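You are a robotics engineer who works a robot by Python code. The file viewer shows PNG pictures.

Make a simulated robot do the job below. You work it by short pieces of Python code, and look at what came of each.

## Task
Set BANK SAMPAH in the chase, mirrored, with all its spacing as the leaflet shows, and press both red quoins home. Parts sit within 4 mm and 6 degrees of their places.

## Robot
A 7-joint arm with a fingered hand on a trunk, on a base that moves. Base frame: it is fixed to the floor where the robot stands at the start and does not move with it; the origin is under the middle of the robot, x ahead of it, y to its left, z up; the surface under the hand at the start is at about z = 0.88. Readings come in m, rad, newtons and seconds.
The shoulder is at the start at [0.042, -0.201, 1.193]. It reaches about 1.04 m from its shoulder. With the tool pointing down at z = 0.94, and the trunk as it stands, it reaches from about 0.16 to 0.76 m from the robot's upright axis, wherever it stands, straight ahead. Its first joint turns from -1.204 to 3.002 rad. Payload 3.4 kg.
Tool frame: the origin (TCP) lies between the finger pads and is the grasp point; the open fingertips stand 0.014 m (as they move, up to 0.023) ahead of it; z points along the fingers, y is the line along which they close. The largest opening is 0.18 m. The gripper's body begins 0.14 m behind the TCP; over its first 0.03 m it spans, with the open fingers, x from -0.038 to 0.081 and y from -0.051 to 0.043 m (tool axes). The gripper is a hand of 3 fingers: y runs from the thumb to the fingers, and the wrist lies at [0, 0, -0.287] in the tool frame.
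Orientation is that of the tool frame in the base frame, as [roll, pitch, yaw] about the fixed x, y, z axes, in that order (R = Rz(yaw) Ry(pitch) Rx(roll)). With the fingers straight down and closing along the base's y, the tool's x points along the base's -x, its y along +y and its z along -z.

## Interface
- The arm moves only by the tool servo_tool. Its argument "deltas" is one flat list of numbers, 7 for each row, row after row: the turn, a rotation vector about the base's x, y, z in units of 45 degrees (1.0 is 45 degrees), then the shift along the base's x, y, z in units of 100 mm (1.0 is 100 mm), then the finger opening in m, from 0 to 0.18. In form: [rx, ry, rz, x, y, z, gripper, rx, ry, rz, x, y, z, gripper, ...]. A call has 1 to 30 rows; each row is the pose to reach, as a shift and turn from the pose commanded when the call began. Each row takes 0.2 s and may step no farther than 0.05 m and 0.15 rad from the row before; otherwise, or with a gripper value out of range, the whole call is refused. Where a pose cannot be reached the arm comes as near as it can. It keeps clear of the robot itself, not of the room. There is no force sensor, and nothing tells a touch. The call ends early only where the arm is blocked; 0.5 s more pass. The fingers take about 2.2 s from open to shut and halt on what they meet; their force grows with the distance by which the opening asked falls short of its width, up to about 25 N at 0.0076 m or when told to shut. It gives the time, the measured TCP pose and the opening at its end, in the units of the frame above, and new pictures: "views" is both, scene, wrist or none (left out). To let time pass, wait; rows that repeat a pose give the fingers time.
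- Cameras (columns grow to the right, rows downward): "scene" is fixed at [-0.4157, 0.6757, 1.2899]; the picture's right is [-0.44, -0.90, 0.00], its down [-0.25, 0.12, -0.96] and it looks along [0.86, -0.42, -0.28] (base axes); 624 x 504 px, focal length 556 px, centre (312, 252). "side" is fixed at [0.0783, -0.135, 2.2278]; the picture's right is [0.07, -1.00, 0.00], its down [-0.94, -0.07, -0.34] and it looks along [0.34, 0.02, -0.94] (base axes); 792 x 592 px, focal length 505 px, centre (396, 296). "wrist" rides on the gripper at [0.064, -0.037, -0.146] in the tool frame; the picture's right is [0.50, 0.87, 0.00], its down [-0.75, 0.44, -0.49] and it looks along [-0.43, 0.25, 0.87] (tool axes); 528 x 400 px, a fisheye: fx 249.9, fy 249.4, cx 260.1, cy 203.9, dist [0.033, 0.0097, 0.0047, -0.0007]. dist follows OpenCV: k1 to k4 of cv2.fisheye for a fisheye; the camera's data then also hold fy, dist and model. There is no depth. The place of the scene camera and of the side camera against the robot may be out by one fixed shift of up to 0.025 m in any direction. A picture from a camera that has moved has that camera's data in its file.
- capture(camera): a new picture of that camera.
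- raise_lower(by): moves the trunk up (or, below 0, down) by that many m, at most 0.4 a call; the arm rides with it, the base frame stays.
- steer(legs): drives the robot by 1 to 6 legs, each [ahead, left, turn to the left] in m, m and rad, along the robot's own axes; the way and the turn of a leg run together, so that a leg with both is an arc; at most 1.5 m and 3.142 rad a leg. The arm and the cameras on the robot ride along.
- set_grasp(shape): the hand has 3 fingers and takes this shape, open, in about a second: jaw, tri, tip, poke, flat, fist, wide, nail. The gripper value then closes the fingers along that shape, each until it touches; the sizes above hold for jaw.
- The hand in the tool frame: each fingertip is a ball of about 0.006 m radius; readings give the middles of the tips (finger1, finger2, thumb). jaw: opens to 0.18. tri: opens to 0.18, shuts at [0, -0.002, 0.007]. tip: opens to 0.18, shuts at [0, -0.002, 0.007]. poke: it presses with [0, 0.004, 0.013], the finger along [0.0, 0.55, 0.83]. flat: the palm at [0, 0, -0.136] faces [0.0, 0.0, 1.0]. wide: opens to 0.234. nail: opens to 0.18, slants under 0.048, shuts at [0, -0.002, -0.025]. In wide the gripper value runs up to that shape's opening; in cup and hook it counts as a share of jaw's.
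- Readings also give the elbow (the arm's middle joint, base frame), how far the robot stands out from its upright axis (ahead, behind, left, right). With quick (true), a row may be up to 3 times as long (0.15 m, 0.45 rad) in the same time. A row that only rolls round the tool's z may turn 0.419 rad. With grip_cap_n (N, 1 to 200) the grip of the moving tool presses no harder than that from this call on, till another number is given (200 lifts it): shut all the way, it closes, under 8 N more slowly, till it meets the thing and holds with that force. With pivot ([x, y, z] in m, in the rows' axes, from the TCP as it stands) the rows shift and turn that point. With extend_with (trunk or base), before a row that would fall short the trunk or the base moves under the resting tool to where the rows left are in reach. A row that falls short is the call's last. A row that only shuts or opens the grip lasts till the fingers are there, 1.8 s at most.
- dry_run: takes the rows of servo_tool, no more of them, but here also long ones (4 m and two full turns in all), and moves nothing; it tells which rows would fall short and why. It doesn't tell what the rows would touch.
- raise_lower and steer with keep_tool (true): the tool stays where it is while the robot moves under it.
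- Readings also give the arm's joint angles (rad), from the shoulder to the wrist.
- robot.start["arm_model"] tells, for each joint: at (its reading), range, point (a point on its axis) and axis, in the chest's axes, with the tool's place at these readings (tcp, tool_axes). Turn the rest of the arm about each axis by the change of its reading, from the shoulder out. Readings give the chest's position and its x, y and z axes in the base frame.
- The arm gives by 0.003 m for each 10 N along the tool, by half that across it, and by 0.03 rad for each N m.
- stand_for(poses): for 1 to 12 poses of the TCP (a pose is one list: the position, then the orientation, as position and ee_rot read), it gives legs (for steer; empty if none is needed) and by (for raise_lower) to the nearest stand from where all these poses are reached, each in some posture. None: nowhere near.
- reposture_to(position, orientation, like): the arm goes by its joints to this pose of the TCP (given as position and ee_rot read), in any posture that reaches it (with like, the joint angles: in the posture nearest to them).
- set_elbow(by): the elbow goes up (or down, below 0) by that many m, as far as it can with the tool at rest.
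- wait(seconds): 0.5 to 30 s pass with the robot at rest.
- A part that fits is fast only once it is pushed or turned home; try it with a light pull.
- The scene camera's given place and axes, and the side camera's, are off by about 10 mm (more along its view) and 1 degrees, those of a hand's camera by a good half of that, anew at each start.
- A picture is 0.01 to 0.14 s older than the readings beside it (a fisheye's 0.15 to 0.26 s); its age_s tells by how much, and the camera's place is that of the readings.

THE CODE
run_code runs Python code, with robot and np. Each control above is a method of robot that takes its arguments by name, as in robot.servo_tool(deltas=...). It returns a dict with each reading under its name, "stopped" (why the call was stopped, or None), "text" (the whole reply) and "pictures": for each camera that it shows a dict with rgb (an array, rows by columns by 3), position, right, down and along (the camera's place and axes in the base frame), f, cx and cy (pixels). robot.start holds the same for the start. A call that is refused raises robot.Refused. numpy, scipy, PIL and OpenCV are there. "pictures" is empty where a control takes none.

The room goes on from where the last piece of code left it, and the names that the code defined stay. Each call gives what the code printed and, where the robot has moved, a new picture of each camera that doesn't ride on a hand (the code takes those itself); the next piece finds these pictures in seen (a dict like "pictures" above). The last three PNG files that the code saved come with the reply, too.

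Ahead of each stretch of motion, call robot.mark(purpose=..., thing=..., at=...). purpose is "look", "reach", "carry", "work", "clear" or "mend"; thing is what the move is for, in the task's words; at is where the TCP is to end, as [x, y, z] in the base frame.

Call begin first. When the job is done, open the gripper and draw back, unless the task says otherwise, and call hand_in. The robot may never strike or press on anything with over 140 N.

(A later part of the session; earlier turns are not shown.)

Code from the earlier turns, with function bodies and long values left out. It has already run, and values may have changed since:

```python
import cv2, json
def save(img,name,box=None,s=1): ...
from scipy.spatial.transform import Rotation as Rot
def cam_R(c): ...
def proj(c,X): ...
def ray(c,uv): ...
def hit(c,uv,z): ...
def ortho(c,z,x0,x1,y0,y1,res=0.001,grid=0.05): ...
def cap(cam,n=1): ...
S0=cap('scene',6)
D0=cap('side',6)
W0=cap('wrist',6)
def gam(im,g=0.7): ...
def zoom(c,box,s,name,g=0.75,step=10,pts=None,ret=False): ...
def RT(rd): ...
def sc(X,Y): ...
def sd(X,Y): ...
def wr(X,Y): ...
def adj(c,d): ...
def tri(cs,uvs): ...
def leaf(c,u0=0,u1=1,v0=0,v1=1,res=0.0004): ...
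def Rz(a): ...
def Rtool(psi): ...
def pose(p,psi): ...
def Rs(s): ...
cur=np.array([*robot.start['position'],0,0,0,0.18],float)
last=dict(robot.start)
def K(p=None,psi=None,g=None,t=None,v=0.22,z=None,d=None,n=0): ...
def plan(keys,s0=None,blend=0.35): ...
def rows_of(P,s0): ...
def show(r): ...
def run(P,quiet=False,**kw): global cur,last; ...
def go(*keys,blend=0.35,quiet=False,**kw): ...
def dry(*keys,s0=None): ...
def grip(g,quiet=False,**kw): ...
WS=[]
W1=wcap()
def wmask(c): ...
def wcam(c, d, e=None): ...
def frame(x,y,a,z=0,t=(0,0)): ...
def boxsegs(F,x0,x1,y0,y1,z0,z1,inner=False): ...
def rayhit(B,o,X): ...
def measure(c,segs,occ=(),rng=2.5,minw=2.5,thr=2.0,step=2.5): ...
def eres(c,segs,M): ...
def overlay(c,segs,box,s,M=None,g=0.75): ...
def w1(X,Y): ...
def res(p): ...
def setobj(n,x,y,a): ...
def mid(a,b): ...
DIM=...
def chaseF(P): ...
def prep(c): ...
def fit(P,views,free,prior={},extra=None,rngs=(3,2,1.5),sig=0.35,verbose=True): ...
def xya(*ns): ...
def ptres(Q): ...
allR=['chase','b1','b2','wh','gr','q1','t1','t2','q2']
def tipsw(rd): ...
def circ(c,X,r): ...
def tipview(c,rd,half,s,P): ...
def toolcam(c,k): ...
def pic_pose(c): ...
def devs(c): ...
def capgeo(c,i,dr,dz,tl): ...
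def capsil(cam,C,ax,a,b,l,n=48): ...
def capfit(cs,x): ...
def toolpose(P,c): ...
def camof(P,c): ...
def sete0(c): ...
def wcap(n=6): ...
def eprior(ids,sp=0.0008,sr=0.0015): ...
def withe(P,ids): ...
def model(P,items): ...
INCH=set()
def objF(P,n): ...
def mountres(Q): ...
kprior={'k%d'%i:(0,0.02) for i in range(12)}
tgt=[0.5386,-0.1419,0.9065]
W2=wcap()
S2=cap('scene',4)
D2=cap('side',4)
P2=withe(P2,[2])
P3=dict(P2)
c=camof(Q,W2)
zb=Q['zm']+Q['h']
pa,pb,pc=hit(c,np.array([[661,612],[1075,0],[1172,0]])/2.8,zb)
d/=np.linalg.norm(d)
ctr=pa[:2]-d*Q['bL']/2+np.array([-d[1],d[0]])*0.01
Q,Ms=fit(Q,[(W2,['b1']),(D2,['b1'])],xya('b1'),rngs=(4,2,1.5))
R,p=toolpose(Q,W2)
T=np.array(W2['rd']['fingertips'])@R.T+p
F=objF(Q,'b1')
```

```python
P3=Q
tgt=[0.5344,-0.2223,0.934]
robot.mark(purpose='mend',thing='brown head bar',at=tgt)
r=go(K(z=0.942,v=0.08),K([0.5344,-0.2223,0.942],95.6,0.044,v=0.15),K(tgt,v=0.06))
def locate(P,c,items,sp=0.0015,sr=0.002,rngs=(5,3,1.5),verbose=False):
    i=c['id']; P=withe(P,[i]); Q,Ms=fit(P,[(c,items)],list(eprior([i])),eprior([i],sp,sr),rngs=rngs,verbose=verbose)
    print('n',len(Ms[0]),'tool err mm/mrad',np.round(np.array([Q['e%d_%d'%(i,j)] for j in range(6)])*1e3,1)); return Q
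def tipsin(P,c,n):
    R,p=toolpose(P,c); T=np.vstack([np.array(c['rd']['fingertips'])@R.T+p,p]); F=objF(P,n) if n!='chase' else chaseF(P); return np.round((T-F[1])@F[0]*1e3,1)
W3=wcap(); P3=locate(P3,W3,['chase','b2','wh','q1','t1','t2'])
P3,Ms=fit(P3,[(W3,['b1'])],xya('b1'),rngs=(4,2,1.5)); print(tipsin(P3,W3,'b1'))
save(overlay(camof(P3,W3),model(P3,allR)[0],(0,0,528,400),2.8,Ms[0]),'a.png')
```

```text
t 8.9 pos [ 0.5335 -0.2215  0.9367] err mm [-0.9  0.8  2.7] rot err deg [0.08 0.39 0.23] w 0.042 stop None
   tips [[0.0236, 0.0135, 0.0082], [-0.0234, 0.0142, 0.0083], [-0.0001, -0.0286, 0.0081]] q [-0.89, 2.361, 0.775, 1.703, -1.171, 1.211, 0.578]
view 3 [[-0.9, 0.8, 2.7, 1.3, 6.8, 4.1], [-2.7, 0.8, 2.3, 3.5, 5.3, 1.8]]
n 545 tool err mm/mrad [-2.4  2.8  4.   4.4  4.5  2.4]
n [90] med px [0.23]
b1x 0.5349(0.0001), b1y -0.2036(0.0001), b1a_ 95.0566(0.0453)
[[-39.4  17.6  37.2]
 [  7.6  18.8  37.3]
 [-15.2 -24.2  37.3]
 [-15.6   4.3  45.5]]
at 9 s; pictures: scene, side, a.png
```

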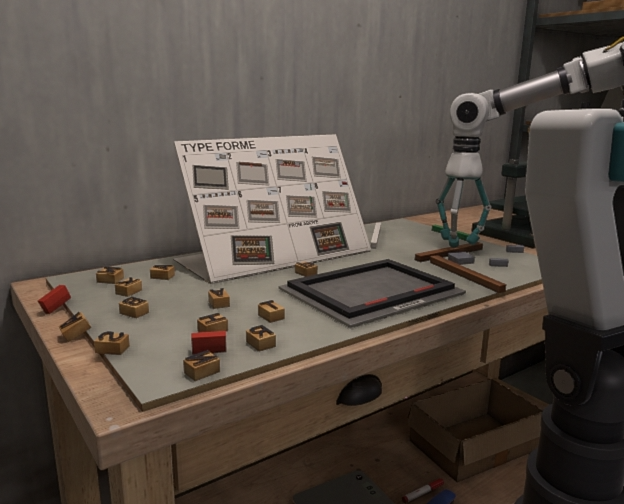

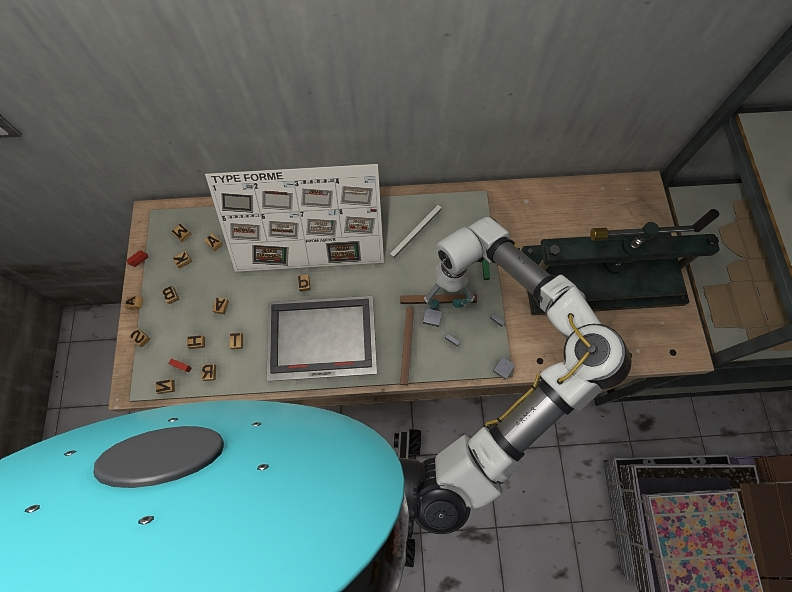

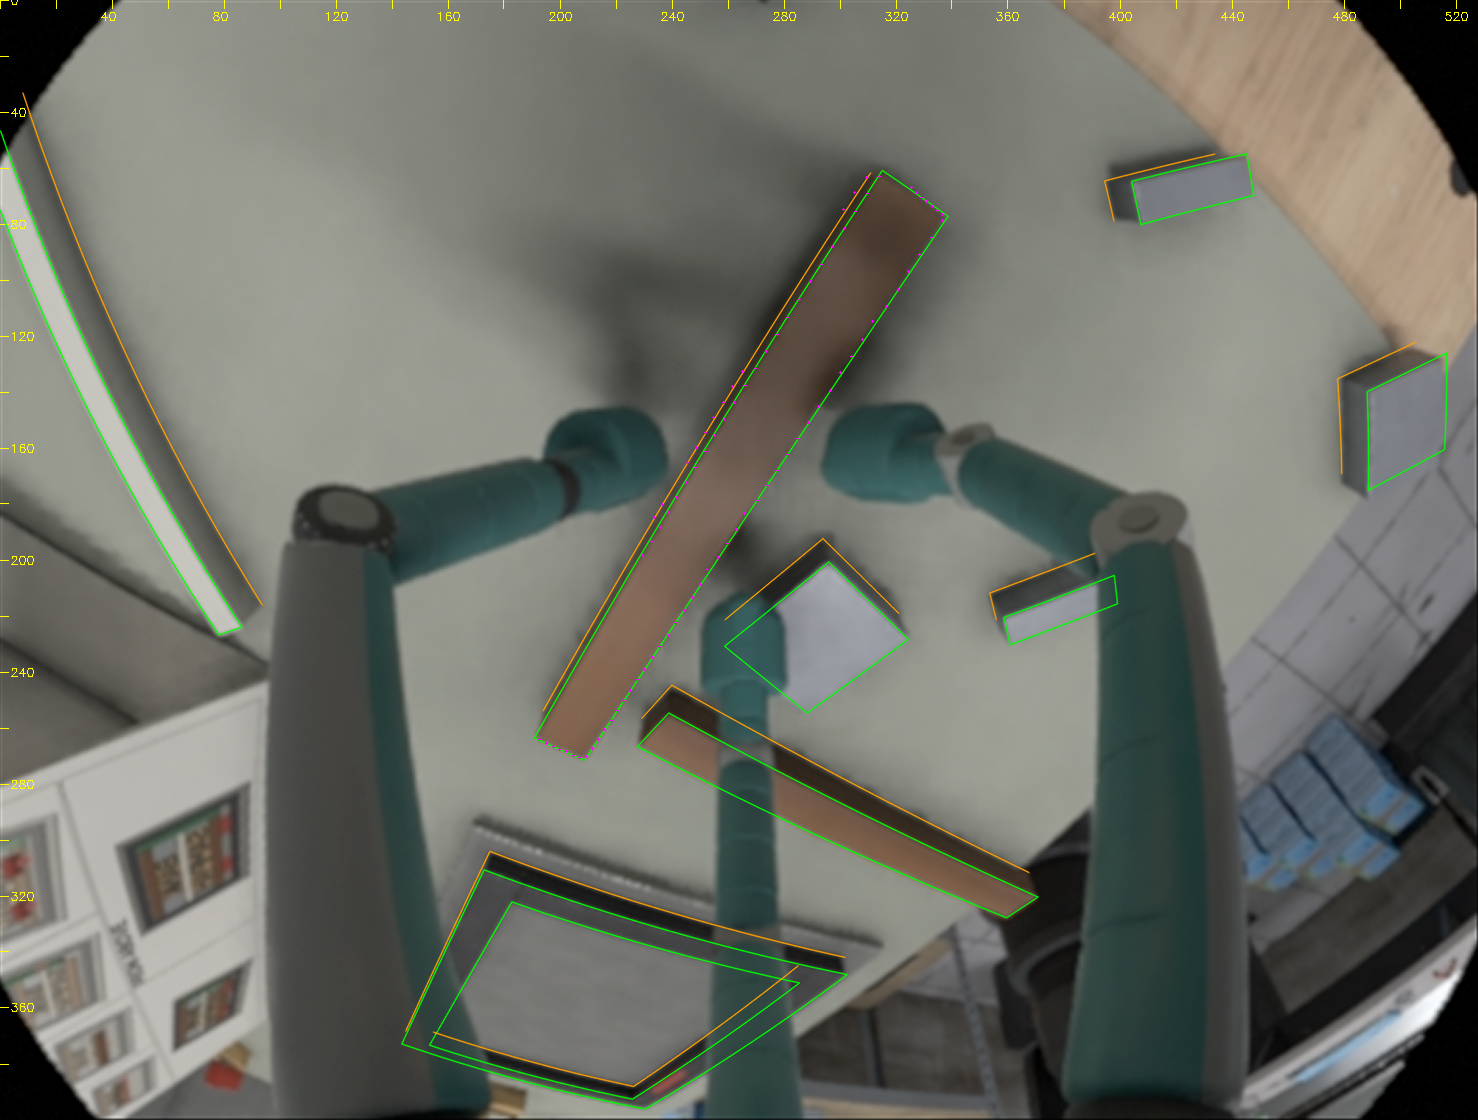

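```python
DIM['b1o']=DIM['b1']
for k in('x','y','a_'): P3['b1o'+k]=P2['b1'+k]
oldR=['chase','b1o']+allR[2:]
P3['gw']=0.016; P3['gry']=-0.3285
def touchres(Q):
    R,p=toolpose(Q,W2); T=np.array(W2['rd']['fingertips'])[:2]@R.T+p
    return np.array([(T[:,2].mean()-(Q['zm']+Q['h']+0.005))/0.0006])
views=[(S0,oldR[:-1]),(D0,['chase','b2','wh','t1','q2']),(D2,['chase','b2','q1','t1','t2']),(W0,oldR),(W1,oldR),(W2,allR),(W3,allR)]
pri={**kprior,**eprior([0,1,3]),**eprior([2],0.001)}
P4,Ms=fit(P3,views,list(P3),pri,lambda Q:np.r_[ptres(Q),mountres(Q),touchres(Q)],rngs=(2.5,1.5),sig=0.6)
for c in WS: print(np.array([P4['e%d_%d'%(c['id'],j)] for j in range(6)])*1e3)
print(tipsin(P4,W3,'b1'))
```

```text
n [684, 232, 215, 585, 680, 635, 689] med px [0.1, 0.17, 0.19, 0.14, 0.09, 0.09, 0.1]
zm 0.8941(0.0008), cx 0.4697(0.0008), cy 0.2283(0.0015), ca 7.7285(0.0941), cW 0.2294(0.0009), cH 0.1529(0.0006), ct 0.0180(0.0001), zf 0.9032(0.0008), zt 0.9135(0.0008), h 0.0153(0.0001), bL 0.2103(0.0008), bw 0.0198(0.0001), ww 0.0141(0.0001), gL 0.1344(0.0017), gw 0.0107(0.0015), qa 0.0392(0.0002), qb 0.0436(0.0002), tw 0.0117(0.0002), tL 0.0400(0.0003), b1x 0.5357(0.0006), b1y -0.2050(0.0008), b1a_ 95.2403(0.0935), b2x 0.3992(0.0006), b2y -0.1271(0.0007), b2a_ -0.9183(0.0941), whx 0.7387(0.0012), why -0.1313(0.0008), wha_ -37.7463(0.1046), grx 0.6725(0.0013), gry -0.3328(0.0013), gra_ 5.5777(0.4426), q1x 0.4822(0.0005), q1y -0.1908(0.0007), q1a_ -9.4019(0.2989), t1x 0.4228(0.0006), t1y -0.2475(0.0008), t1a_ 58.8276(0.3966), t2x 0.4869(0.0006), t2y -0.3664(0.0012), t2a_ 56.1421(0.5757), q2x 0.3589(0.0008), q2y -0.3869(0.0012), q2a_ -29.7391(0.5893), k0 -0.0112(0.0037), k1 0.0094(0.0036), k2 -0.0148(0.0018), k3 -0.0115(0.0007), k4 0.0135(0.0008), k5 -0.0341(0.0018), k6 -0.0007(0.0046), k7 0.0062(0.0038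), k8 -0.0105(0.0050), k9 0.0040(0.0026), k10 0.0115(0.0033), k11 0.0012(0.0017), k12 -0.0016(0.0008), k13 -0.0026(0.0006), k14 -0.0057(0.0009), k15 0.0062(0.0010), k16 -0.0013(0.0008), k17 0.0031(0.0012), b1ox 0.5420(0.0006), b1oy -0.1422(0.0007), b1oa_ 96.0114(0.1100)
[-0.7399  0.0743  0.4992  3.9365  1.3499  0.3876]
[-2.1984 -0.4965  0.0548  1.4223  3.4465 -1.6837]
[-2.4556  2.3206 14.4433  0.6405  5.0288  1.85  ]
[-1.9579  1.7498  3.0963  2.9935  5.5092  2.5982]
[[-38.9  18.   34.8]
 [  8.1  19.1  34.9]
 [-14.8 -23.9  34.7]
 [-15.2   4.7  43. ]]
at 9 s; pictures: none, as the robot has not moved
```

```python
P=P4
tgt=cur[:3]+[0,0,-0.0255]
robot.mark(purpose='reach',thing='brown head bar',at=tgt.tolist())
r=go(K(tgt,v=0.045))
r=grip(0.0,grip_cap_n=10)
W4=wcap(); P=locate(P,W4,['chase','b2','wh','q1','t1','t2'])
P,Ms=fit(P,[(W4,['b1'])],xya('b1'),rngs=(5,2,1.5)); print(tipsin(P,W4,'b1'))
save(overlay(camof(P,W4),model(P,allR)[0],(0,0,528,400),2.8,Ms[0]),'a.png')
```

```text
t 10.3 pos [ 0.5336 -0.2199  0.911 ] err mm [-0.8  2.4  2.5] rot err deg [0.08 0.39 0.23] w 0.042 stop None
   tips [[0.0236, 0.0135, 0.0082], [-0.0234, 0.0142, 0.0083], [-0.0001, -0.0286, 0.0081]] q [-0.925, 2.372, 0.756, 1.703, -1.192, 1.162, 0.586]
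t 11.5 pos [ 0.5325 -0.2206  0.9096] err mm [-1.9  1.7  1.1] rot err deg [0.08 0.39 0.12] w 0.0242 stop None
   tips [[0.0112, 0.0082, 0.0078], [-0.0168, 0.0096, 0.0067], [-0.0005, -0.0223, 0.0082]] q [-0.925, 2.37, 0.756, 1.705, -1.194, 1.162, 0.588]
view 4 [[-1.9, 1.7, 1.1, 1.3, 6.8, 2.1], [-1.8, 1.4, 2.5, 3.7, 5.9, 1.4]]
n 429 tool err mm/mrad [-1.8  1.3  1.4  0.3  6.3  2.8]
n [119] med px [0.26]
b1x 0.5371(0.0000), b1y -0.2048(0.0001), b1a_ 95.6390(0.0347)
[[-26.9  14.3   8. ]
 [  1.1  15.8   9.2]
 [-15.2 -16.2   7.5]
 [-15.7   6.1  15.8]]
at 11 s; pictures: scene, side, a.png
```

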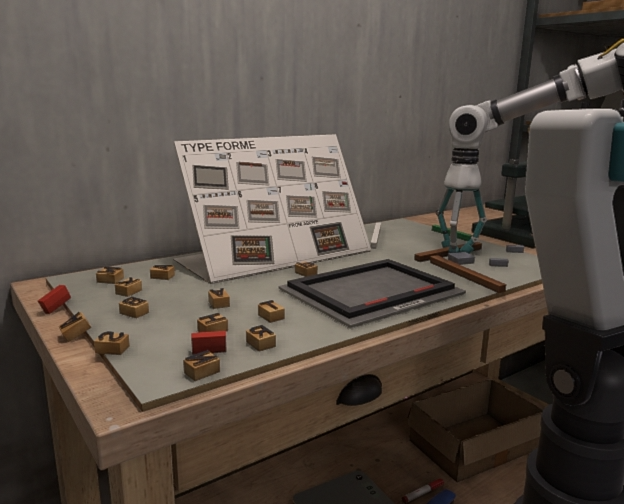

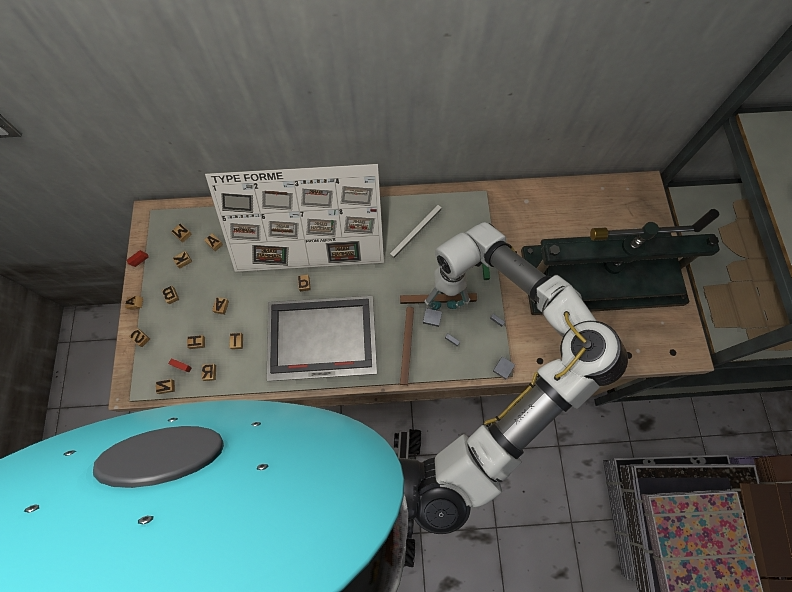

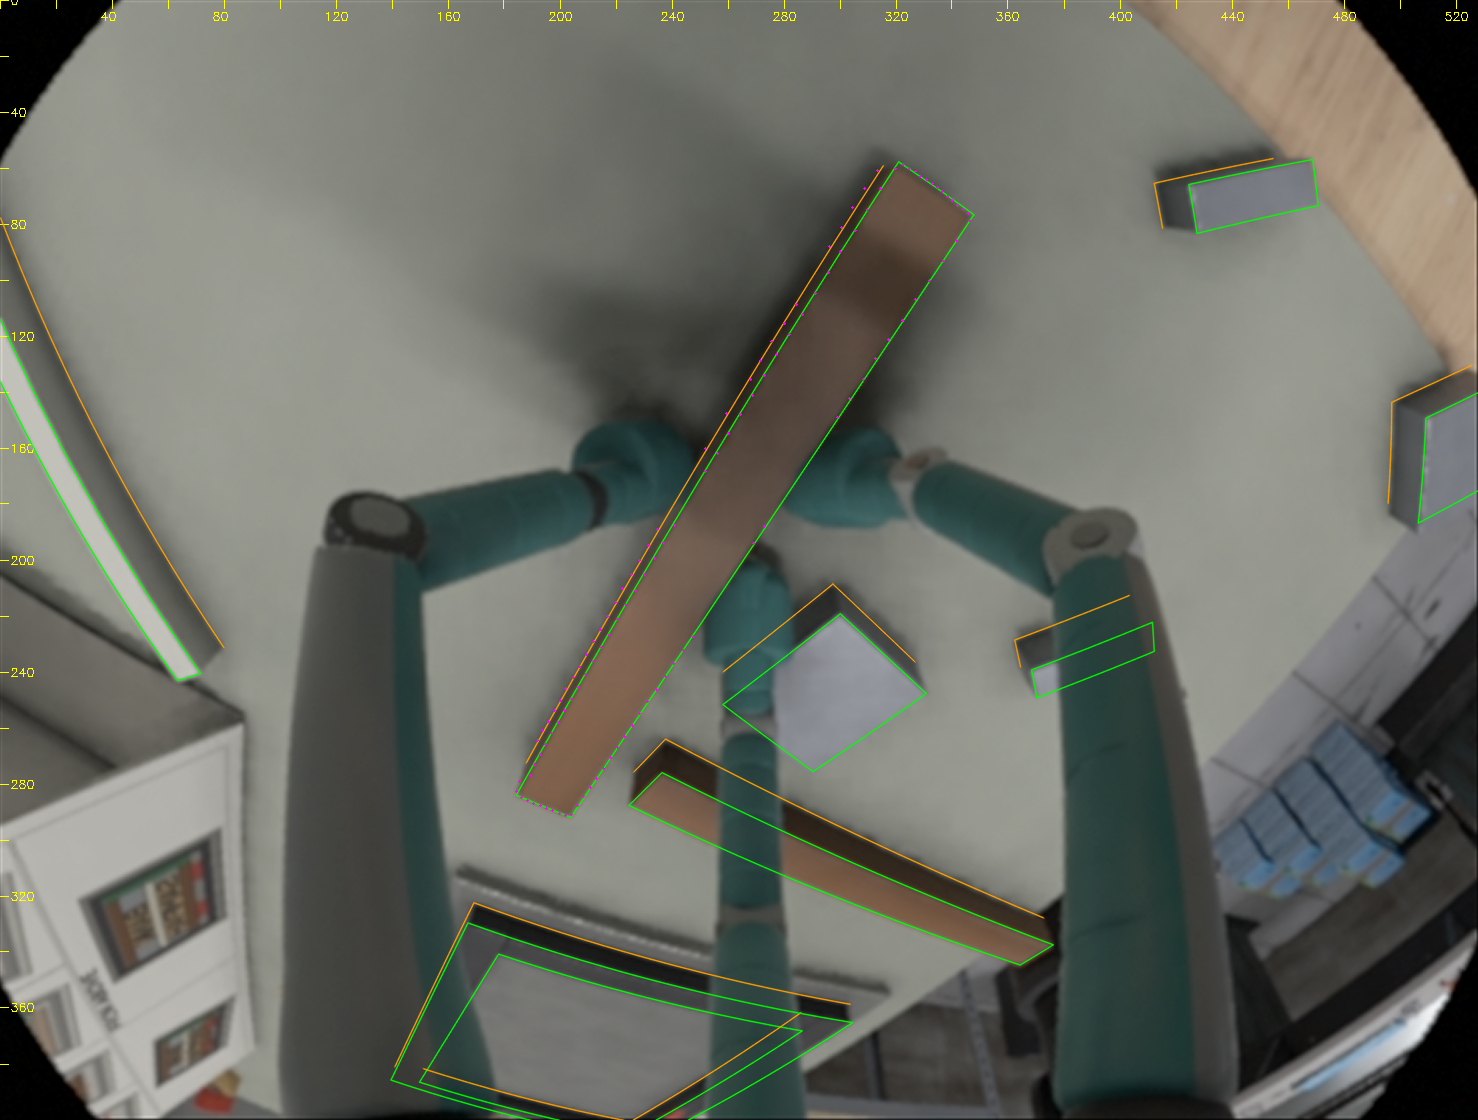

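```python
def ch2w(u,v,z=0.):
    R,o=chaseF(P); return R@np.array([u,v,0])+o+[0,0,P['zf']+z]
def inch(P,n):
    R,o=chaseF(P); q=(np.array([P[n+'x'],P[n+'y'],0])-o)@R
    return np.round([q[0]*1e3,q[1]*1e3,(objF(P,n)[1][2]-P['zf'])*1e3,(P[n+'a_']-P['ca']+45)%90-45],1)
def relpose(P,c,n):
    R,p=toolpose(P,c); Ro,o=objF(P,n); return R.T@Ro,R.T@(o-p)
def setpose(P,n,Ro,o):
    zax=Ro[:,2]; ax=np.cross([0,0,1.],zax); t=ax/max(np.linalg.norm(ax),1e-9)*np.arcsin(min(1,np.linalg.norm(ax)))
    Y=Rot.from_rotvec(t).as_matrix().T@Ro
    P[n+'x'],P[n+'y'],P[n+'z']=o; P[n+'a_']=np.degrees(np.arctan2(Y[1,0],Y[0,0])); P[n+'t0'],P[n+'t1']=np.degrees(t[:2])
def carried(P,c,n,rel):
    R,p=toolpose(P,c); setpose(P,n,R@rel[0],p+R@rel[1])
def laid(P,n):
    for k in('z','t0','t1'): P.pop(n+k,None)
    INCH.add(n)
def cmd_for(P,c,n,o,a,turn=0):
    # commanded p, psi that take object n (held, as seen in view c) to bottom centre o and heading a
    Ro,oc=objF(P,n); da=(a-P[n+'a_']-turn+180)%360-180+turn; R,p=toolpose(P,c)
    return o+Rz(da)@(p-oc)-(p-c['cmd'][:3]), c['cmd'][3]+da
def fitheld(P,c,n,rel,scene,rngs=(5,2.5,1.5),sz=0.0007,st=1.0):
    P=locate(P,c,scene); carried(P,c,n,rel)
    P,Ms=fit(P,[(c,[n])],xya(n)+[n+'z',n+'t0',n+'t1'],{n+'z':(P[n+'z'],sz),n+'t0':(P[n+'t0'],st),n+'t1':(P[n+'t1'],st)},rngs=rngs,sig=0.6)
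    print(n,'in chase',inch(P,n)); return P,Ms[0]
rel=relpose(P,W4,'b1')
p,psi=cmd_for(P,W4,'b1',ch2w(-0.027,-0.107,0.018),P['ca']+90); print(p,psi)
robot.mark(purpose='carry',thing='brown head bar',at=(p-[0,0,0.018]).tolist())
r=go(K(z=0.962,v=0.12),K([p[0],p[1],0.962],psi,v=0.2),K(p,v=0.08))
W5=wcap(); P,M=fitheld(P,W5,'b1',rel,['chase','b2','q1'])
save(overlay(camof(P,W5),model(P,allR)[0],(0,0,528,400),2.8,M),'a.png')
```

```text
[0.4553 0.101  0.9356] 97.68948324925827
t 13.7 pos [ 0.4946 -0.0579  0.9619] err mm [  39.3 -158.9   26.3] rot err deg [ 0.06 -0.02 -1.05] w 0.0214 stop None
   tips [[0.0036, 0.0069, 0.005], [-0.0061, 0.0062, 0.0047], [-0.0004, -0.0212, 0.0066]] q [-1.143, 2.567, 1.257, 1.751, -1.3, 1.408, 0.993]
time_s: 13.7
position: [0.4946, -0.0579, 0.9619]
ee_rot: [3.142, 0.001, -1.455]
grip_width: 0.0214
shape: jaw
fingertips: [[0.0036, 0.0069, 0.005], [-0.0061, 0.0062, 0.0047], [-0.0004, -0.0212, 0.0066]]
joint angles: [-1.143, 2.567, 1.257, 1.751, -1.3, 1.408, 0.993]
elbow: [0.3669, -0.3842, 1.2979]
out of reach, approached as far as the arm can: row 8 (row 8: joint 1, 2 at its end (1 is at the shoulder); short by 0.027 m and 0.0 rad)
joints allow a turn about the tool's z of: [1.92, -3.84]
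trunk travel left (down, up): [-0.3, 0.242]
robot x, y, heading: [-0.0008, 0.0013, -0.0]
stands out: [0.603, 0.256, 0.238, 0.466]
chest position: [0.0266, -0.0049, 1.193]
chest axes: [[0.9971, 0.0003, -0.0759], [0.0, 1.0, 0.0033], [0.0759, -0.0033, 0.9971]]
Traceback (most recent call last):
  File "code21", line 29, in <module>
    r=go(K(z=0.962,v=0.12),K([p[0],p[1],0.962],psi,v=0.2),K(p,v=0.08))
  File "code7", line 39, in go
    def go(*keys,blend=0.35,quiet=False,**kw): return run(plan(keys,blend=blend),quiet=quiet,**kw)
                                                      ~~~^^^^^^^^^^^^^^^^^^^^^^^^^^^^^^^^^^^^^^^^^
  File "code7", line 36, in run
    show(r); print(r['text']); raise RuntimeError('short')
                               ^^^^^^^^^^^^^^^^^^^^^^^^^^^
RuntimeError: short
at 14 s; pictures: scene, side
```

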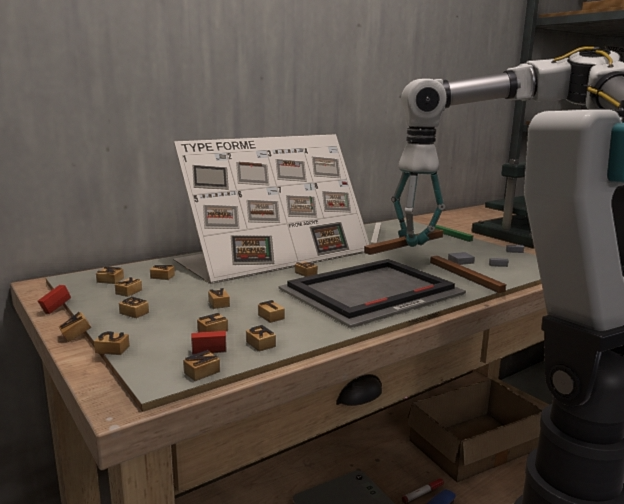

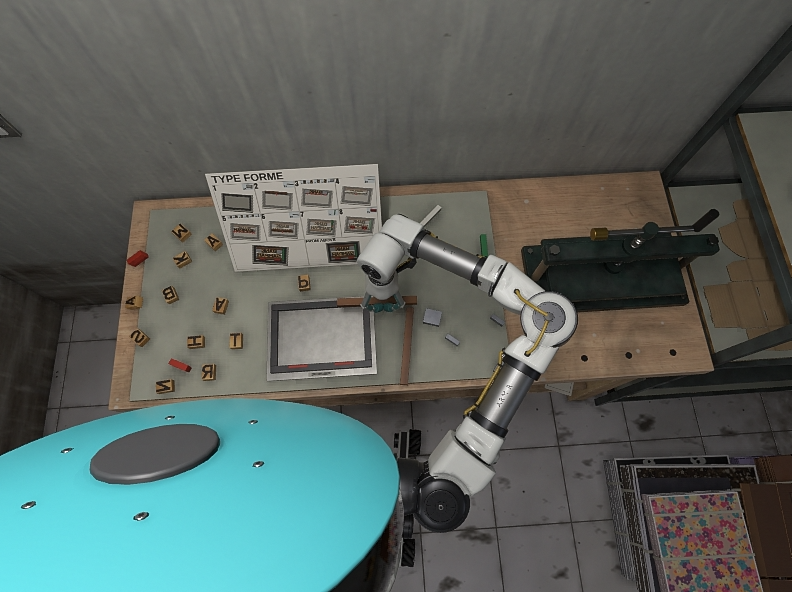

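```python
W5=wcap(); zoom(W5,(0,0,528,400),2.2,'a.png',step=20)
AM=robot.start['arm_model']; q_at=np.array(AM['at']); QL=np.array(AM['range']); AP=np.array(AM['point']); AA=np.array(AM['axis']); AA/=np.linalg.norm(AA,axis=1,keepdims=True)
def rodr(a,t):
    Kx=np.array([[0,-a[2],a[1]],[a[2],0,-a[0]],[-a[1],a[0],0]]); return np.eye(3)+np.sin(t)*Kx+(1-np.cos(t))*Kx@Kx
def fk(q,jac=False):
    R=np.eye(3);t=np.zeros(3);ps=[];ax=[]
    for i in range(7):
        ps.append(R@AP[i]+t);ax.append(R@AA[i]); Ri=rodr(AA[i],q[i]-q_at[i]); t=t+R@(AP[i]-Ri@AP[i]); R=R@Ri
    p=R@np.array(AM['tcp'])+t; Rt=R@np.array(AM['tool_axes']).T
    ps=np.array(ps);ax=np.array(ax)
    return (p,Rt,ps,np.vstack([np.cross(ax,p-ps).T,ax.T])) if jac else (p,Rt,ps)
def chest(rd): return np.array(rd['chest axes']).T,np.array(rd['chest position'])
for c in WS:
    Rc,pc=chest(c['rd']); p,Rt,ps=fk(np.array(c['rd']['joint angles'])); print(Rc@p+pc-np.array(c['rd']['position']),Rc@ps[3]+pc,c['rd']['elbow'])
Rc0,pc0=chest(robot.start)
def standF(x,y,hd,dz=0): return Rz(hd)@Rc0,Rz(hd)@(pc0-[-0.0008,0.0014,0])+[x,y,dz]
def ik(F,pw,Rw,q0,n=60,push=0.0):
    pt=F[0].T@(np.array(pw)-F[1]); Rt=F[0].T@Rw; q=np.array(q0,float); mid_=QL.mean(1); hw=(QL[:,1]-QL[:,0])/2
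    for it in range(n):
        p,R,ps,J=fk(q,True); e=np.r_[pt-p,0.3*Rot.from_matrix(Rt@R.T).as_rotvec()]; J=J*np.array([1,1,1,.3,.3,.3])[:,None]
        Ji=J.T@np.linalg.inv(J@J.T+1e-4*np.eye(6)); dq=Ji@e
        if push and it<n-8:
            u=(q-mid_)/hw; dq+=(np.eye(7)-Ji@J)@(-push*u**7/hw)
        q=np.clip(q+dq*min(1,0.3/max(np.abs(dq).max(),1e-9)),QL[:,0],QL[:,1])
        if not push and np.linalg.norm(e)<1e-4: break
    return q,np.linalg.norm(e),F[0]@ps[3]+F[1]
def tiltR(psi,t=(0,0)): return Rs([0,0,0,psi,*t])
T={'chL':((0.43,0.2,0.925),8),'chR':((0.45,0.02,0.925),8),'chNL':((0.33,0.15,0.93),98),'chNR':((0.34,0.03,0.93),98),'M':((0.675,0.545,0.95),120),'A1':((0.655,0.445,0.95),40),'N':((0.243,0.49,0.95),98),
'wh':((0.738,-0.131,0.94),142),'gr':((0.672,-0.33,0.94),6),'t2':((0.487,-0.366,0.94),56),'q2':((0.359,-0.387,0.94),-30),'A3':((0.46,0.63,0.94),85,(-30,0)),'Q1':((0.59,0.65,0.94),120,(-25,-15))}
qn=np.array([1.7,0.7,-1.5,1.5,0.,1.4,0.]); 
p_,R_,_=fk(np.array(last['joint angles']))
qb=np.array(last['joint angles'])+[np.pi,0,-np.pi,0,0,0,0]; qb[1]=np.pi-qb[1]; print('other branch',qb,fk(qb)[0]-p_)
for st in [(0,0,0,0),(-0.04,0.3,8,0),(-0.06,0.45,8,0),(-0.06,0.3,30,0),(-0.07,0.3,45,0),(-0.06,0.38,25,0)]:
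    F=standF(*st); out=[]
    for n,tt in T.items():
        q,e,el=ik(F,tt[0],tiltR(*tt[1:]),qb,push=0.5); m=np.minimum(q-QL[:,0],QL[:,1]-q)[:6]
        out.append('%s:%s'%(n,'--%.0f'%(e*1e3) if e>0.002 else '%.2f(j%d)'%(m.min(),m.argmin()+1)))
    print(st,' '.join(out))
```

```text
view 5 [[39.3, -158.9, 26.3, 1.0, -0.3, -18.4], [36.1, -158.2, 26.0, 1.8, 3.1, -19.8]]
[-0.0035  0.0055  0.0024] [ 0.0909 -0.4095  1.5142] [0.0926, -0.4094, 1.5137]
[-0.003   0.0035  0.0015] [ 0.3256 -0.4053  1.3577] [0.328, -0.4048, 1.358]
[-0.0022  0.0047  0.002 ] [ 0.3336 -0.3955  1.3455] [0.3391, -0.4005, 1.346]
[-0.0023  0.0051  0.0009] [ 0.2933 -0.4556  1.3393] [0.2932, -0.4565, 1.3393]
[-0.0007  0.0041  0.003 ] [ 0.3002 -0.4531  1.3313] [0.2985, -0.4521, 1.3336]
[-0.002   0.004   0.0028] [ 0.3661 -0.3842  1.3009] [0.3669, -0.3842, 1.2979]
other branch [ 1.9986  0.5746 -1.8846  1.751  -1.3     1.408   0.993 ] [ 0.0001 -0.0001 -0.0001]
(0, 0, 0, 0) chL:0.32(j2) chR:0.62(j3) chNL:0.45(j2) chNR:0.45(j4) M:--631 A1:--439 N:--280 wh:0.46(j6) gr:0.47(j6) t2:0.42(j6) q2:0.35(j6) A3:--739 Q1:--726
(-0.04, 0.3, 8, 0) chL:0.56(j4) chR:0.44(j6) chNL:0.23(j4) chNR:0.27(j4) M:--100 A1:0.40(j2) N:0.44(j2) wh:--57 gr:--86 t2:0.36(j6) q2:0.41(j6) A3:--264 Q1:--211
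(-0.06, 0.45, 8, 0) chL:0.46(j6) chR:0.40(j6) chNL:0.33(j4) chNR:0.40(j6) M:0.37(j4) A1:0.48(j6) N:0.31(j4) wh:--222 gr:--401 t2:--128 q2:0.29(j4) A3:0.11(j2) Q1:0.04(j2)
(-0.06, 0.3, 30, 0) chL:0.39(j4) chR:0.47(j6) chNL:0.08(j4) chNR:0.18(j4) M:0.43(j6) A1:0.48(j6) N:0.46(j4) wh:0.40(j6) gr:--139 t2:0.49(j6) q2:0.27(j2) A3:0.03(j6) Q1:--22
(-0.07, 0.3, 45, 0) chL:0.30(j4) chR:0.27(j2) chNL:0.01(j4) chNR:0.02(j2) M:0.45(j6) A1:0.44(j6) N:0.32(j4) wh:0.34(j6) gr:--199 t2:0.31(j2) q2:0.01(j2) A3:0.14(j6) Q1:0.23(j6)
(-0.06, 0.38, 25, 0) chL:0.39(j6) chR:0.47(j6) chNL:0.14(j4) chNR:0.31(j4) M:0.45(j6) A1:0.48(j6) N:0.30(j4) wh:--127 gr:--256 t2:0.35(j6) q2:0.49(j2) A3:0.16(j6) Q1:0.25(j6)
at 14 s; pictures: a.png
```

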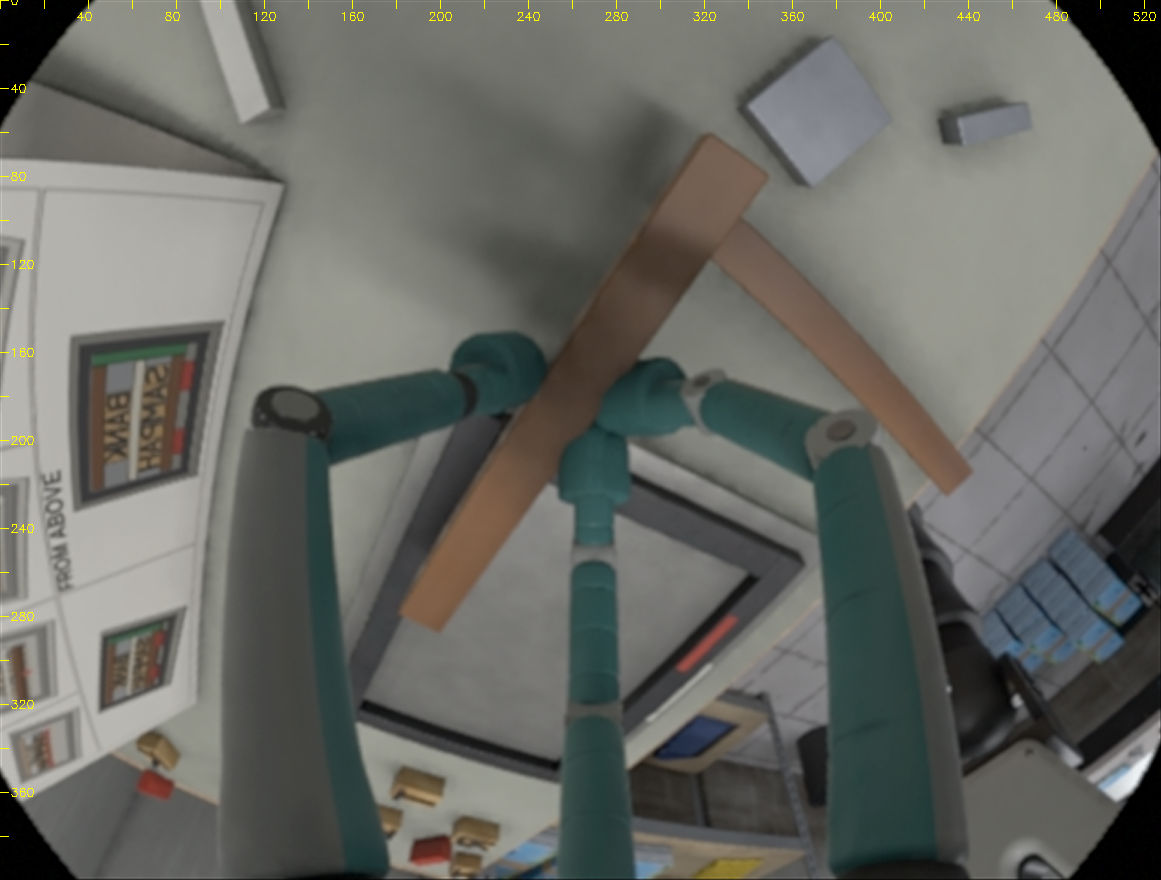

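```python
qc=np.array(last['joint angles'])
T2=dict(T); T2.update({'now':((0.4946,-0.058,0.962),96.6),'b1':((0.455,0.101,0.92),98),'b1t':((0.47,0.10,0.92),98,(0,-10)),'q1':((0.482,-0.19,0.92),-9),'q1p':((0.425,0.2,0.92),8),'t1':((0.42,-0.247,0.92),59)})
for st in [(-0.06,0.42,15,0),(-0.07,0.42,20,0),(-0.06,0.42,15,0.06),(-0.01,0.15,10,0)]:
  for q0,nm in ((qb,'nat'),(qc,'cur')):
    F=standF(*st); out=[]
    for n,tt in T2.items():
        q,e,el=ik(F,tt[0],tiltR(*tt[1:]),q0,push=0.5); m=np.minimum(q-QL[:,0],QL[:,1]-q)[:6]
        out.append('%s:%s'%(n,'--' if e>0.002 else '%.2f(j%d)'%(m.min(),m.argmin()+1)))
    print(st,nm,' '.join(out))
print(robot.dry_run(deltas=[0,0,0,0,0,0,0.0])['text'], tipsw(last))
```

```text
(-0.06, 0.42, 15, 0) nat chL:0.43(j6) chR:0.39(j6) chNL:0.24(j4) chNR:0.43(j4) M:0.44(j6) A1:0.48(j6) N:0.31(j4) wh:-- gr:-- t2:-- q2:0.36(j6) A3:0.15(j6) Q1:0.12(j2) now:0.29(j6) b1:0.41(j6) b1t:0.54(j6) q1:0.40(j6) q1p:0.44(j6) t1:0.44(j6)
(-0.06, 0.42, 15, 0) cur chL:0.51(j4) chR:0.27(j6) chNL:0.24(j4) chNR:0.12(j6) M:-- A1:-- N:-- wh:-- gr:-- t2:-- q2:0.19(j6) A3:-- Q1:-- now:0.24(j6) b1:0.51(j6) b1t:0.47(j6) q1:0.28(j6) q1p:0.49(j4) t1:0.19(j6)
(-0.07, 0.42, 20, 0) nat chL:0.40(j6) chR:0.41(j6) chNL:0.23(j4) chNR:0.43(j4) M:0.44(j6) A1:0.48(j6) N:0.28(j4) wh:-- gr:-- t2:-- q2:0.40(j6) A3:0.18(j6) Q1:0.26(j2) now:0.30(j6) b1:0.40(j6) b1t:0.54(j6) q1:0.42(j6) q1p:0.41(j6) t1:0.49(j6)
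(-0.07, 0.42, 20, 0) cur chL:0.50(j4) chR:0.19(j6) chNL:0.17(j6) chNR:0.09(j6) M:-- A1:-- N:-- wh:-- gr:-- t2:-- q2:0.16(j6) A3:-- Q1:-- now:0.15(j6) b1:0.29(j6) b1t:0.35(j6) q1:0.21(j6) q1p:0.48(j4) t1:0.15(j6)
(-0.06, 0.42, 15, 0.06) nat chL:0.52(j4) chR:0.55(j6) chNL:0.25(j4) chNR:0.43(j4) M:0.50(j6) A1:0.54(j6) N:0.30(j4) wh:-- gr:-- t2:-- q2:0.50(j6) A3:0.17(j2) Q1:0.11(j2) now:0.45(j6) b1:0.55(j6) b1t:0.56(j4) q1:0.57(j6) q1p:0.51(j4) t1:0.58(j6)
(-0.06, 0.42, 15, 0.06) cur chL:0.51(j2) chR:0.39(j6) chNL:0.24(j4) chNR:0.22(j6) M:-- A1:-- N:-- wh:-- gr:-- t2:-- q2:0.32(j6) A3:-- Q1:-- now:0.36(j6) b1:0.67(j4) b1t:0.56(j4) q1:0.41(j6) q1p:0.50(j4) t1:0.31(j6)
(-0.01, 0.15, 10, 0) nat chL:0.57(j3) chR:0.48(j4) chNL:0.29(j4) chNR:0.16(j4) M:-- A1:-- N:0.09(j2) wh:0.45(j6) gr:0.42(j6) t2:0.34(j6) q2:0.53(j6) A3:-- Q1:-- now:0.42(j6) b1:0.56(j6) b1t:0.46(j4) q1:0.41(j6) q1p:0.57(j3) t1:0.41(j6)
(-0.01, 0.15, 10, 0) cur chL:-- chR:0.27(j2) chNL:0.01(j2) chNR:0.16(j4) M:-- A1:-- N:-- wh:0.09(j2) gr:0.30(j1) t2:0.25(j6) q2:0.08(j6) A3:-- Q1:-- now:0.41(j2) b1:0.12(j2) b1t:0.13(j2) q1:0.65(j4) q1p:-- t1:0.24(j6)
every row is in reach
fingertips at the last pose, as now bent (base frame): [[0.486, -0.063, 0.959], [0.486, -0.053, 0.959], [0.514, -0.055, 0.957]] [[ 0.4882 -0.0623  0.9569]
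 [ 0.4877 -0.0526  0.9572]
 [ 0.5156 -0.055   0.9553]]
at 14 s; pictures: scene, side
```

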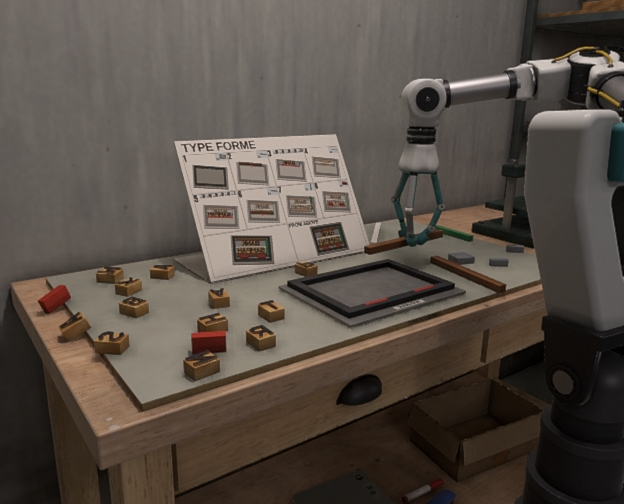

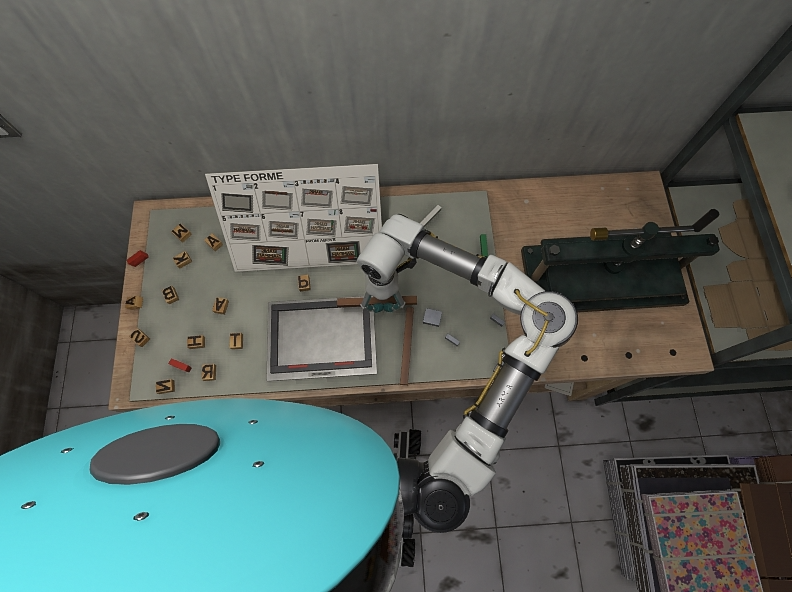

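```python
def resync(psi_hint=None):
    global cur
    R,p=RT(last); t=robot.dry_run(deltas=[0,0,0,0,0,0,float(cur[6])])['text']
    import re; Tp=np.array(json.loads(re.search(r'\[\[.*\]\]',t).group(0)))
    pc=(Tp-np.array(last['fingertips'])@R.T).mean(0)
    ps=np.degrees(np.arctan2(-R[0,1],R[1,1])); h=cur[3] if psi_hint is None else psi_hint; ps=(ps-h+180)%360-180+h
    print('commanded',pc,'read',p,'psi',ps); cur[:3]=pc; cur[3]=ps
robot.mark(purpose='carry',thing='brown head bar',at=[0.4553,0.101,0.9176])
r=robot.steer(legs=[[-0.0046,0.4255,0.2618]],keep_tool=True); last=r; print(r['text'])
resync()
```

```text
time_s: 22.4
position: [0.4964, -0.0657, 0.9616]
ee_rot: [-3.14, 0.006, -1.454]
grip_width: 0.0225
shape: jaw
fingertips: [[0.0044, 0.0057, 0.0048], [-0.0068, 0.0067, 0.0053], [-0.0004, -0.0219, 0.0064]]
joint angles: [-0.846, 1.52, 1.126, 1.494, -1.62, 1.766, 0.023]
elbow: [0.1511, -0.1406, 1.1834]
trunk travel left (down, up): [-0.298, 0.244]
robot x, y, heading: [-0.0564, 0.4069, 0.267]
stands out: [0.485, 0.264, 0.254, 0.713]
chest position: [-0.0337, 0.4079, 1.191]
chest axes: [[0.9619, 0.2629, -0.0756], [-0.2631, 0.9647, 0.0071], [0.0748, 0.0131, 0.9971]]
commanded [ 0.4966 -0.0657  0.9628] read [ 0.4964 -0.0657  0.9616] psi 96.69138907682697
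at 22 s; pictures: scene, side
```

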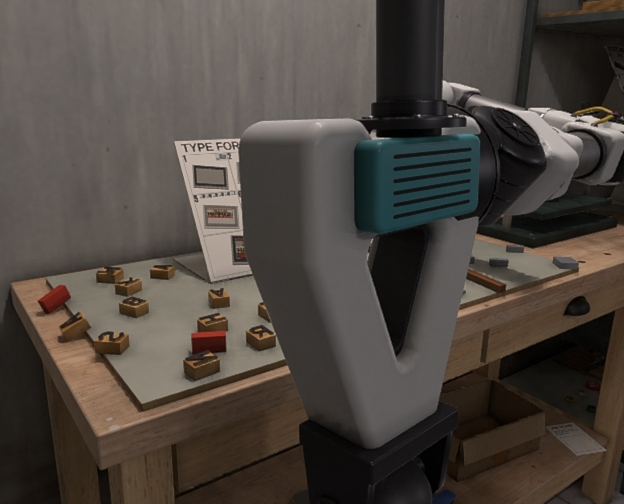

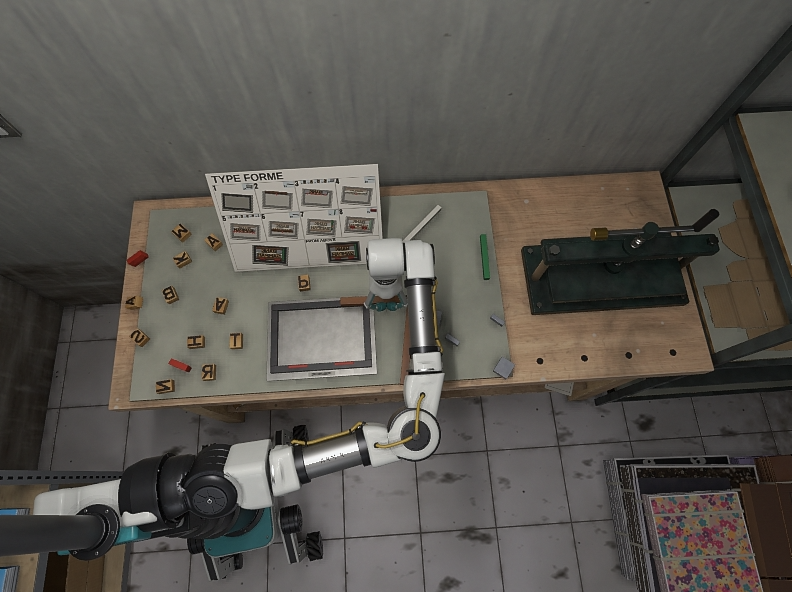

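```python
qc=np.array(last['joint angles']); F=chest(last)
off=np.array(last['position'])-(F[0]@fk(qc)[0]+F[1]); print(off)
for j1 in (1.3,1.5,1.7,1.9):
  for tp in ((0.4966,-0.0657,0.975),(0.4553,0.101,0.975)):
    q0=qc.copy(); q0[0]=j1; q0[2]=qc[2]-(j1-qc[0])
    q,e,el=ik(F,np.array(tp)-off,Rtool(97.7),q0)
    path=[fk(qc+(q-qc)*s) for s in np.linspace(0,1,21)]
    Z=np.array([F[0]@p[0]+F[1]+off for p in path]); tl=[np.degrees(np.arccos(-(F[0]@p[1])[2,2])) for p in path]
    print(j1,tp,np.round(q,2),round(e,4),'elbow',el,'zmin %.3f zmax %.3f xmax %.3f tilt %.1f'%(Z[:,2].min(),Z[:,2].max(),Z[:,0].max(),max(tl)))
```

```text
[ 0.0029 -0.0044 -0.0043]
1.3 (0.4966, -0.0657, 0.975) [ 1.29  1.61 -1.03  1.48 -1.58  1.76  0.01] 0.0 elbow [ 0.1531 -0.1439  1.1997] zmin 0.961 zmax 0.976 xmax 0.508 tilt 0.8
1.3 (0.4553, 0.101, 0.975) [ 1.31  1.49 -1.01  1.86 -1.53  1.8   0.5 ] 0.0 elbow [ 0.195  -0.1278  1.1849] zmin 0.957 zmax 0.975 xmax 0.496 tilt 2.5
1.5 (0.4966, -0.0657, 0.975) [ 1.49  1.61 -1.22  1.48 -1.59  1.77  0.01] 0.0 elbow [ 0.1537 -0.1438  1.1968] zmin 0.961 zmax 0.977 xmax 0.508 tilt 0.9
1.5 (0.4553, 0.101, 0.975) [ 1.5   1.49 -1.21  1.86 -1.52  1.78  0.5 ] 0.0 elbow [ 0.1937 -0.1284  1.191 ] zmin 0.956 zmax 0.975 xmax 0.496 tilt 2.6
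1.7 (0.4966, -0.0657, 0.975) [ 1.7   1.6  -1.42  1.48 -1.59  1.78  0.01] 0.0 elbow [ 0.1542 -0.1436  1.1943] zmin 0.961 zmax 0.978 xmax 0.508 tilt 1.1
1.7 (0.4553, 0.101, 0.975) [ 1.7   1.5  -1.42  1.86 -1.51  1.76  0.5 ] 0.0 elbow [ 0.1926 -0.1288  1.1963] zmin 0.955 zmax 0.975 xmax 0.496 tilt 2.8
1.9 (0.4966, -0.0657, 0.975) [ 1.9   1.6  -1.62  1.48 -1.6   1.78  0.01] 0.0 elbow [ 0.1546 -0.1435  1.192 ] zmin 0.961 zmax 0.979 xmax 0.508 tilt 1.3
1.9 (0.4553, 0.101, 0.975) [ 1.89  1.5  -1.62  1.86 -1.5   1.75  0.5 ] 0.0 elbow [ 0.1916 -0.1291  1.2013] zmin 0.954 zmax 0.975 xmax 0.496 tilt 2.9
at 22 s; pictures: none, as the robot has not moved
```

```python
tp=[0.4553,0.101,0.965]
q0=qc.copy(); q0[0]=1.9; q0[2]=qc[2]-(1.9-qc[0]); q,e,el=ik(F,np.array(tp)-off,Rtool(97.7),q0)
robot.mark(purpose='carry',thing='brown head bar',at=[0.4553,0.101,0.9176])
r=robot.reposture_to(position=tp,orientation=pose(tp,97.7)[3:],like=[float(a) for a in q]); last=r; print(r['text'])
resync(); cur[:4]=[*tp,97.7]
W6=wcap(); P,M=fitheld(P,W6,'b1',rel,['chase','b2'],rngs=(7,4,2,1.5),sz=0.0015,st=3)
save(overlay(camof(P,W6),model(P,allR)[0],(0,0,528,400),2.8,M),'a.png')
```

```text
time_s: 28.7
position: [0.4566, 0.1012, 0.9653]
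ee_rot: [3.139, 0.003, -1.43]
grip_width: 0.0225
shape: jaw
fingertips: [[0.0044, 0.0057, 0.0048], [-0.0068, 0.0067, 0.0053], [-0.0004, -0.0219, 0.0064]]
joint angles: [-0.805, 1.641, 1.063, 1.873, -1.482, 1.723, 0.492]
elbow: [0.1893, -0.1255, 1.202]
trunk travel left (down, up): [-0.298, 0.244]
robot x, y, heading: [-0.0564, 0.4069, 0.267]
stands out: [0.49, 0.264, 0.254, 0.658]
chest position: [-0.03, 0.4088, 1.1785]
chest axes: [[0.9609, 0.2626, -0.0875], [-0.2631, 0.9648, 0.0061], [0.086, 0.0172, 0.9961]]
commanded [0.4553 0.1006 0.9648] read [0.4566 0.1012 0.9653] psi 98.06748094094763
view 6 [[1.3, 0.2, 0.3, 2.6, 3.0, 6.4], [-2.5, -0.1, -0.2, 2.1, 4.4, 3.9]]
n 338 tool err mm/mrad [ 0.6 -1.4  0.   2.7  6.   3. ]
n [91] med px [0.11]
b1x 0.4615(0.0002), b1y 0.1164(0.0001), b1a_ 96.1099(0.0986), b1z 0.9475(0.0005), b1t0 -1.5208(0.3956), b1t1 1.1356(0.7101)
b1 in chase [ -23.2 -109.8   44.3   -1.6]
at 29 s; pictures: scene, side, a.png
```

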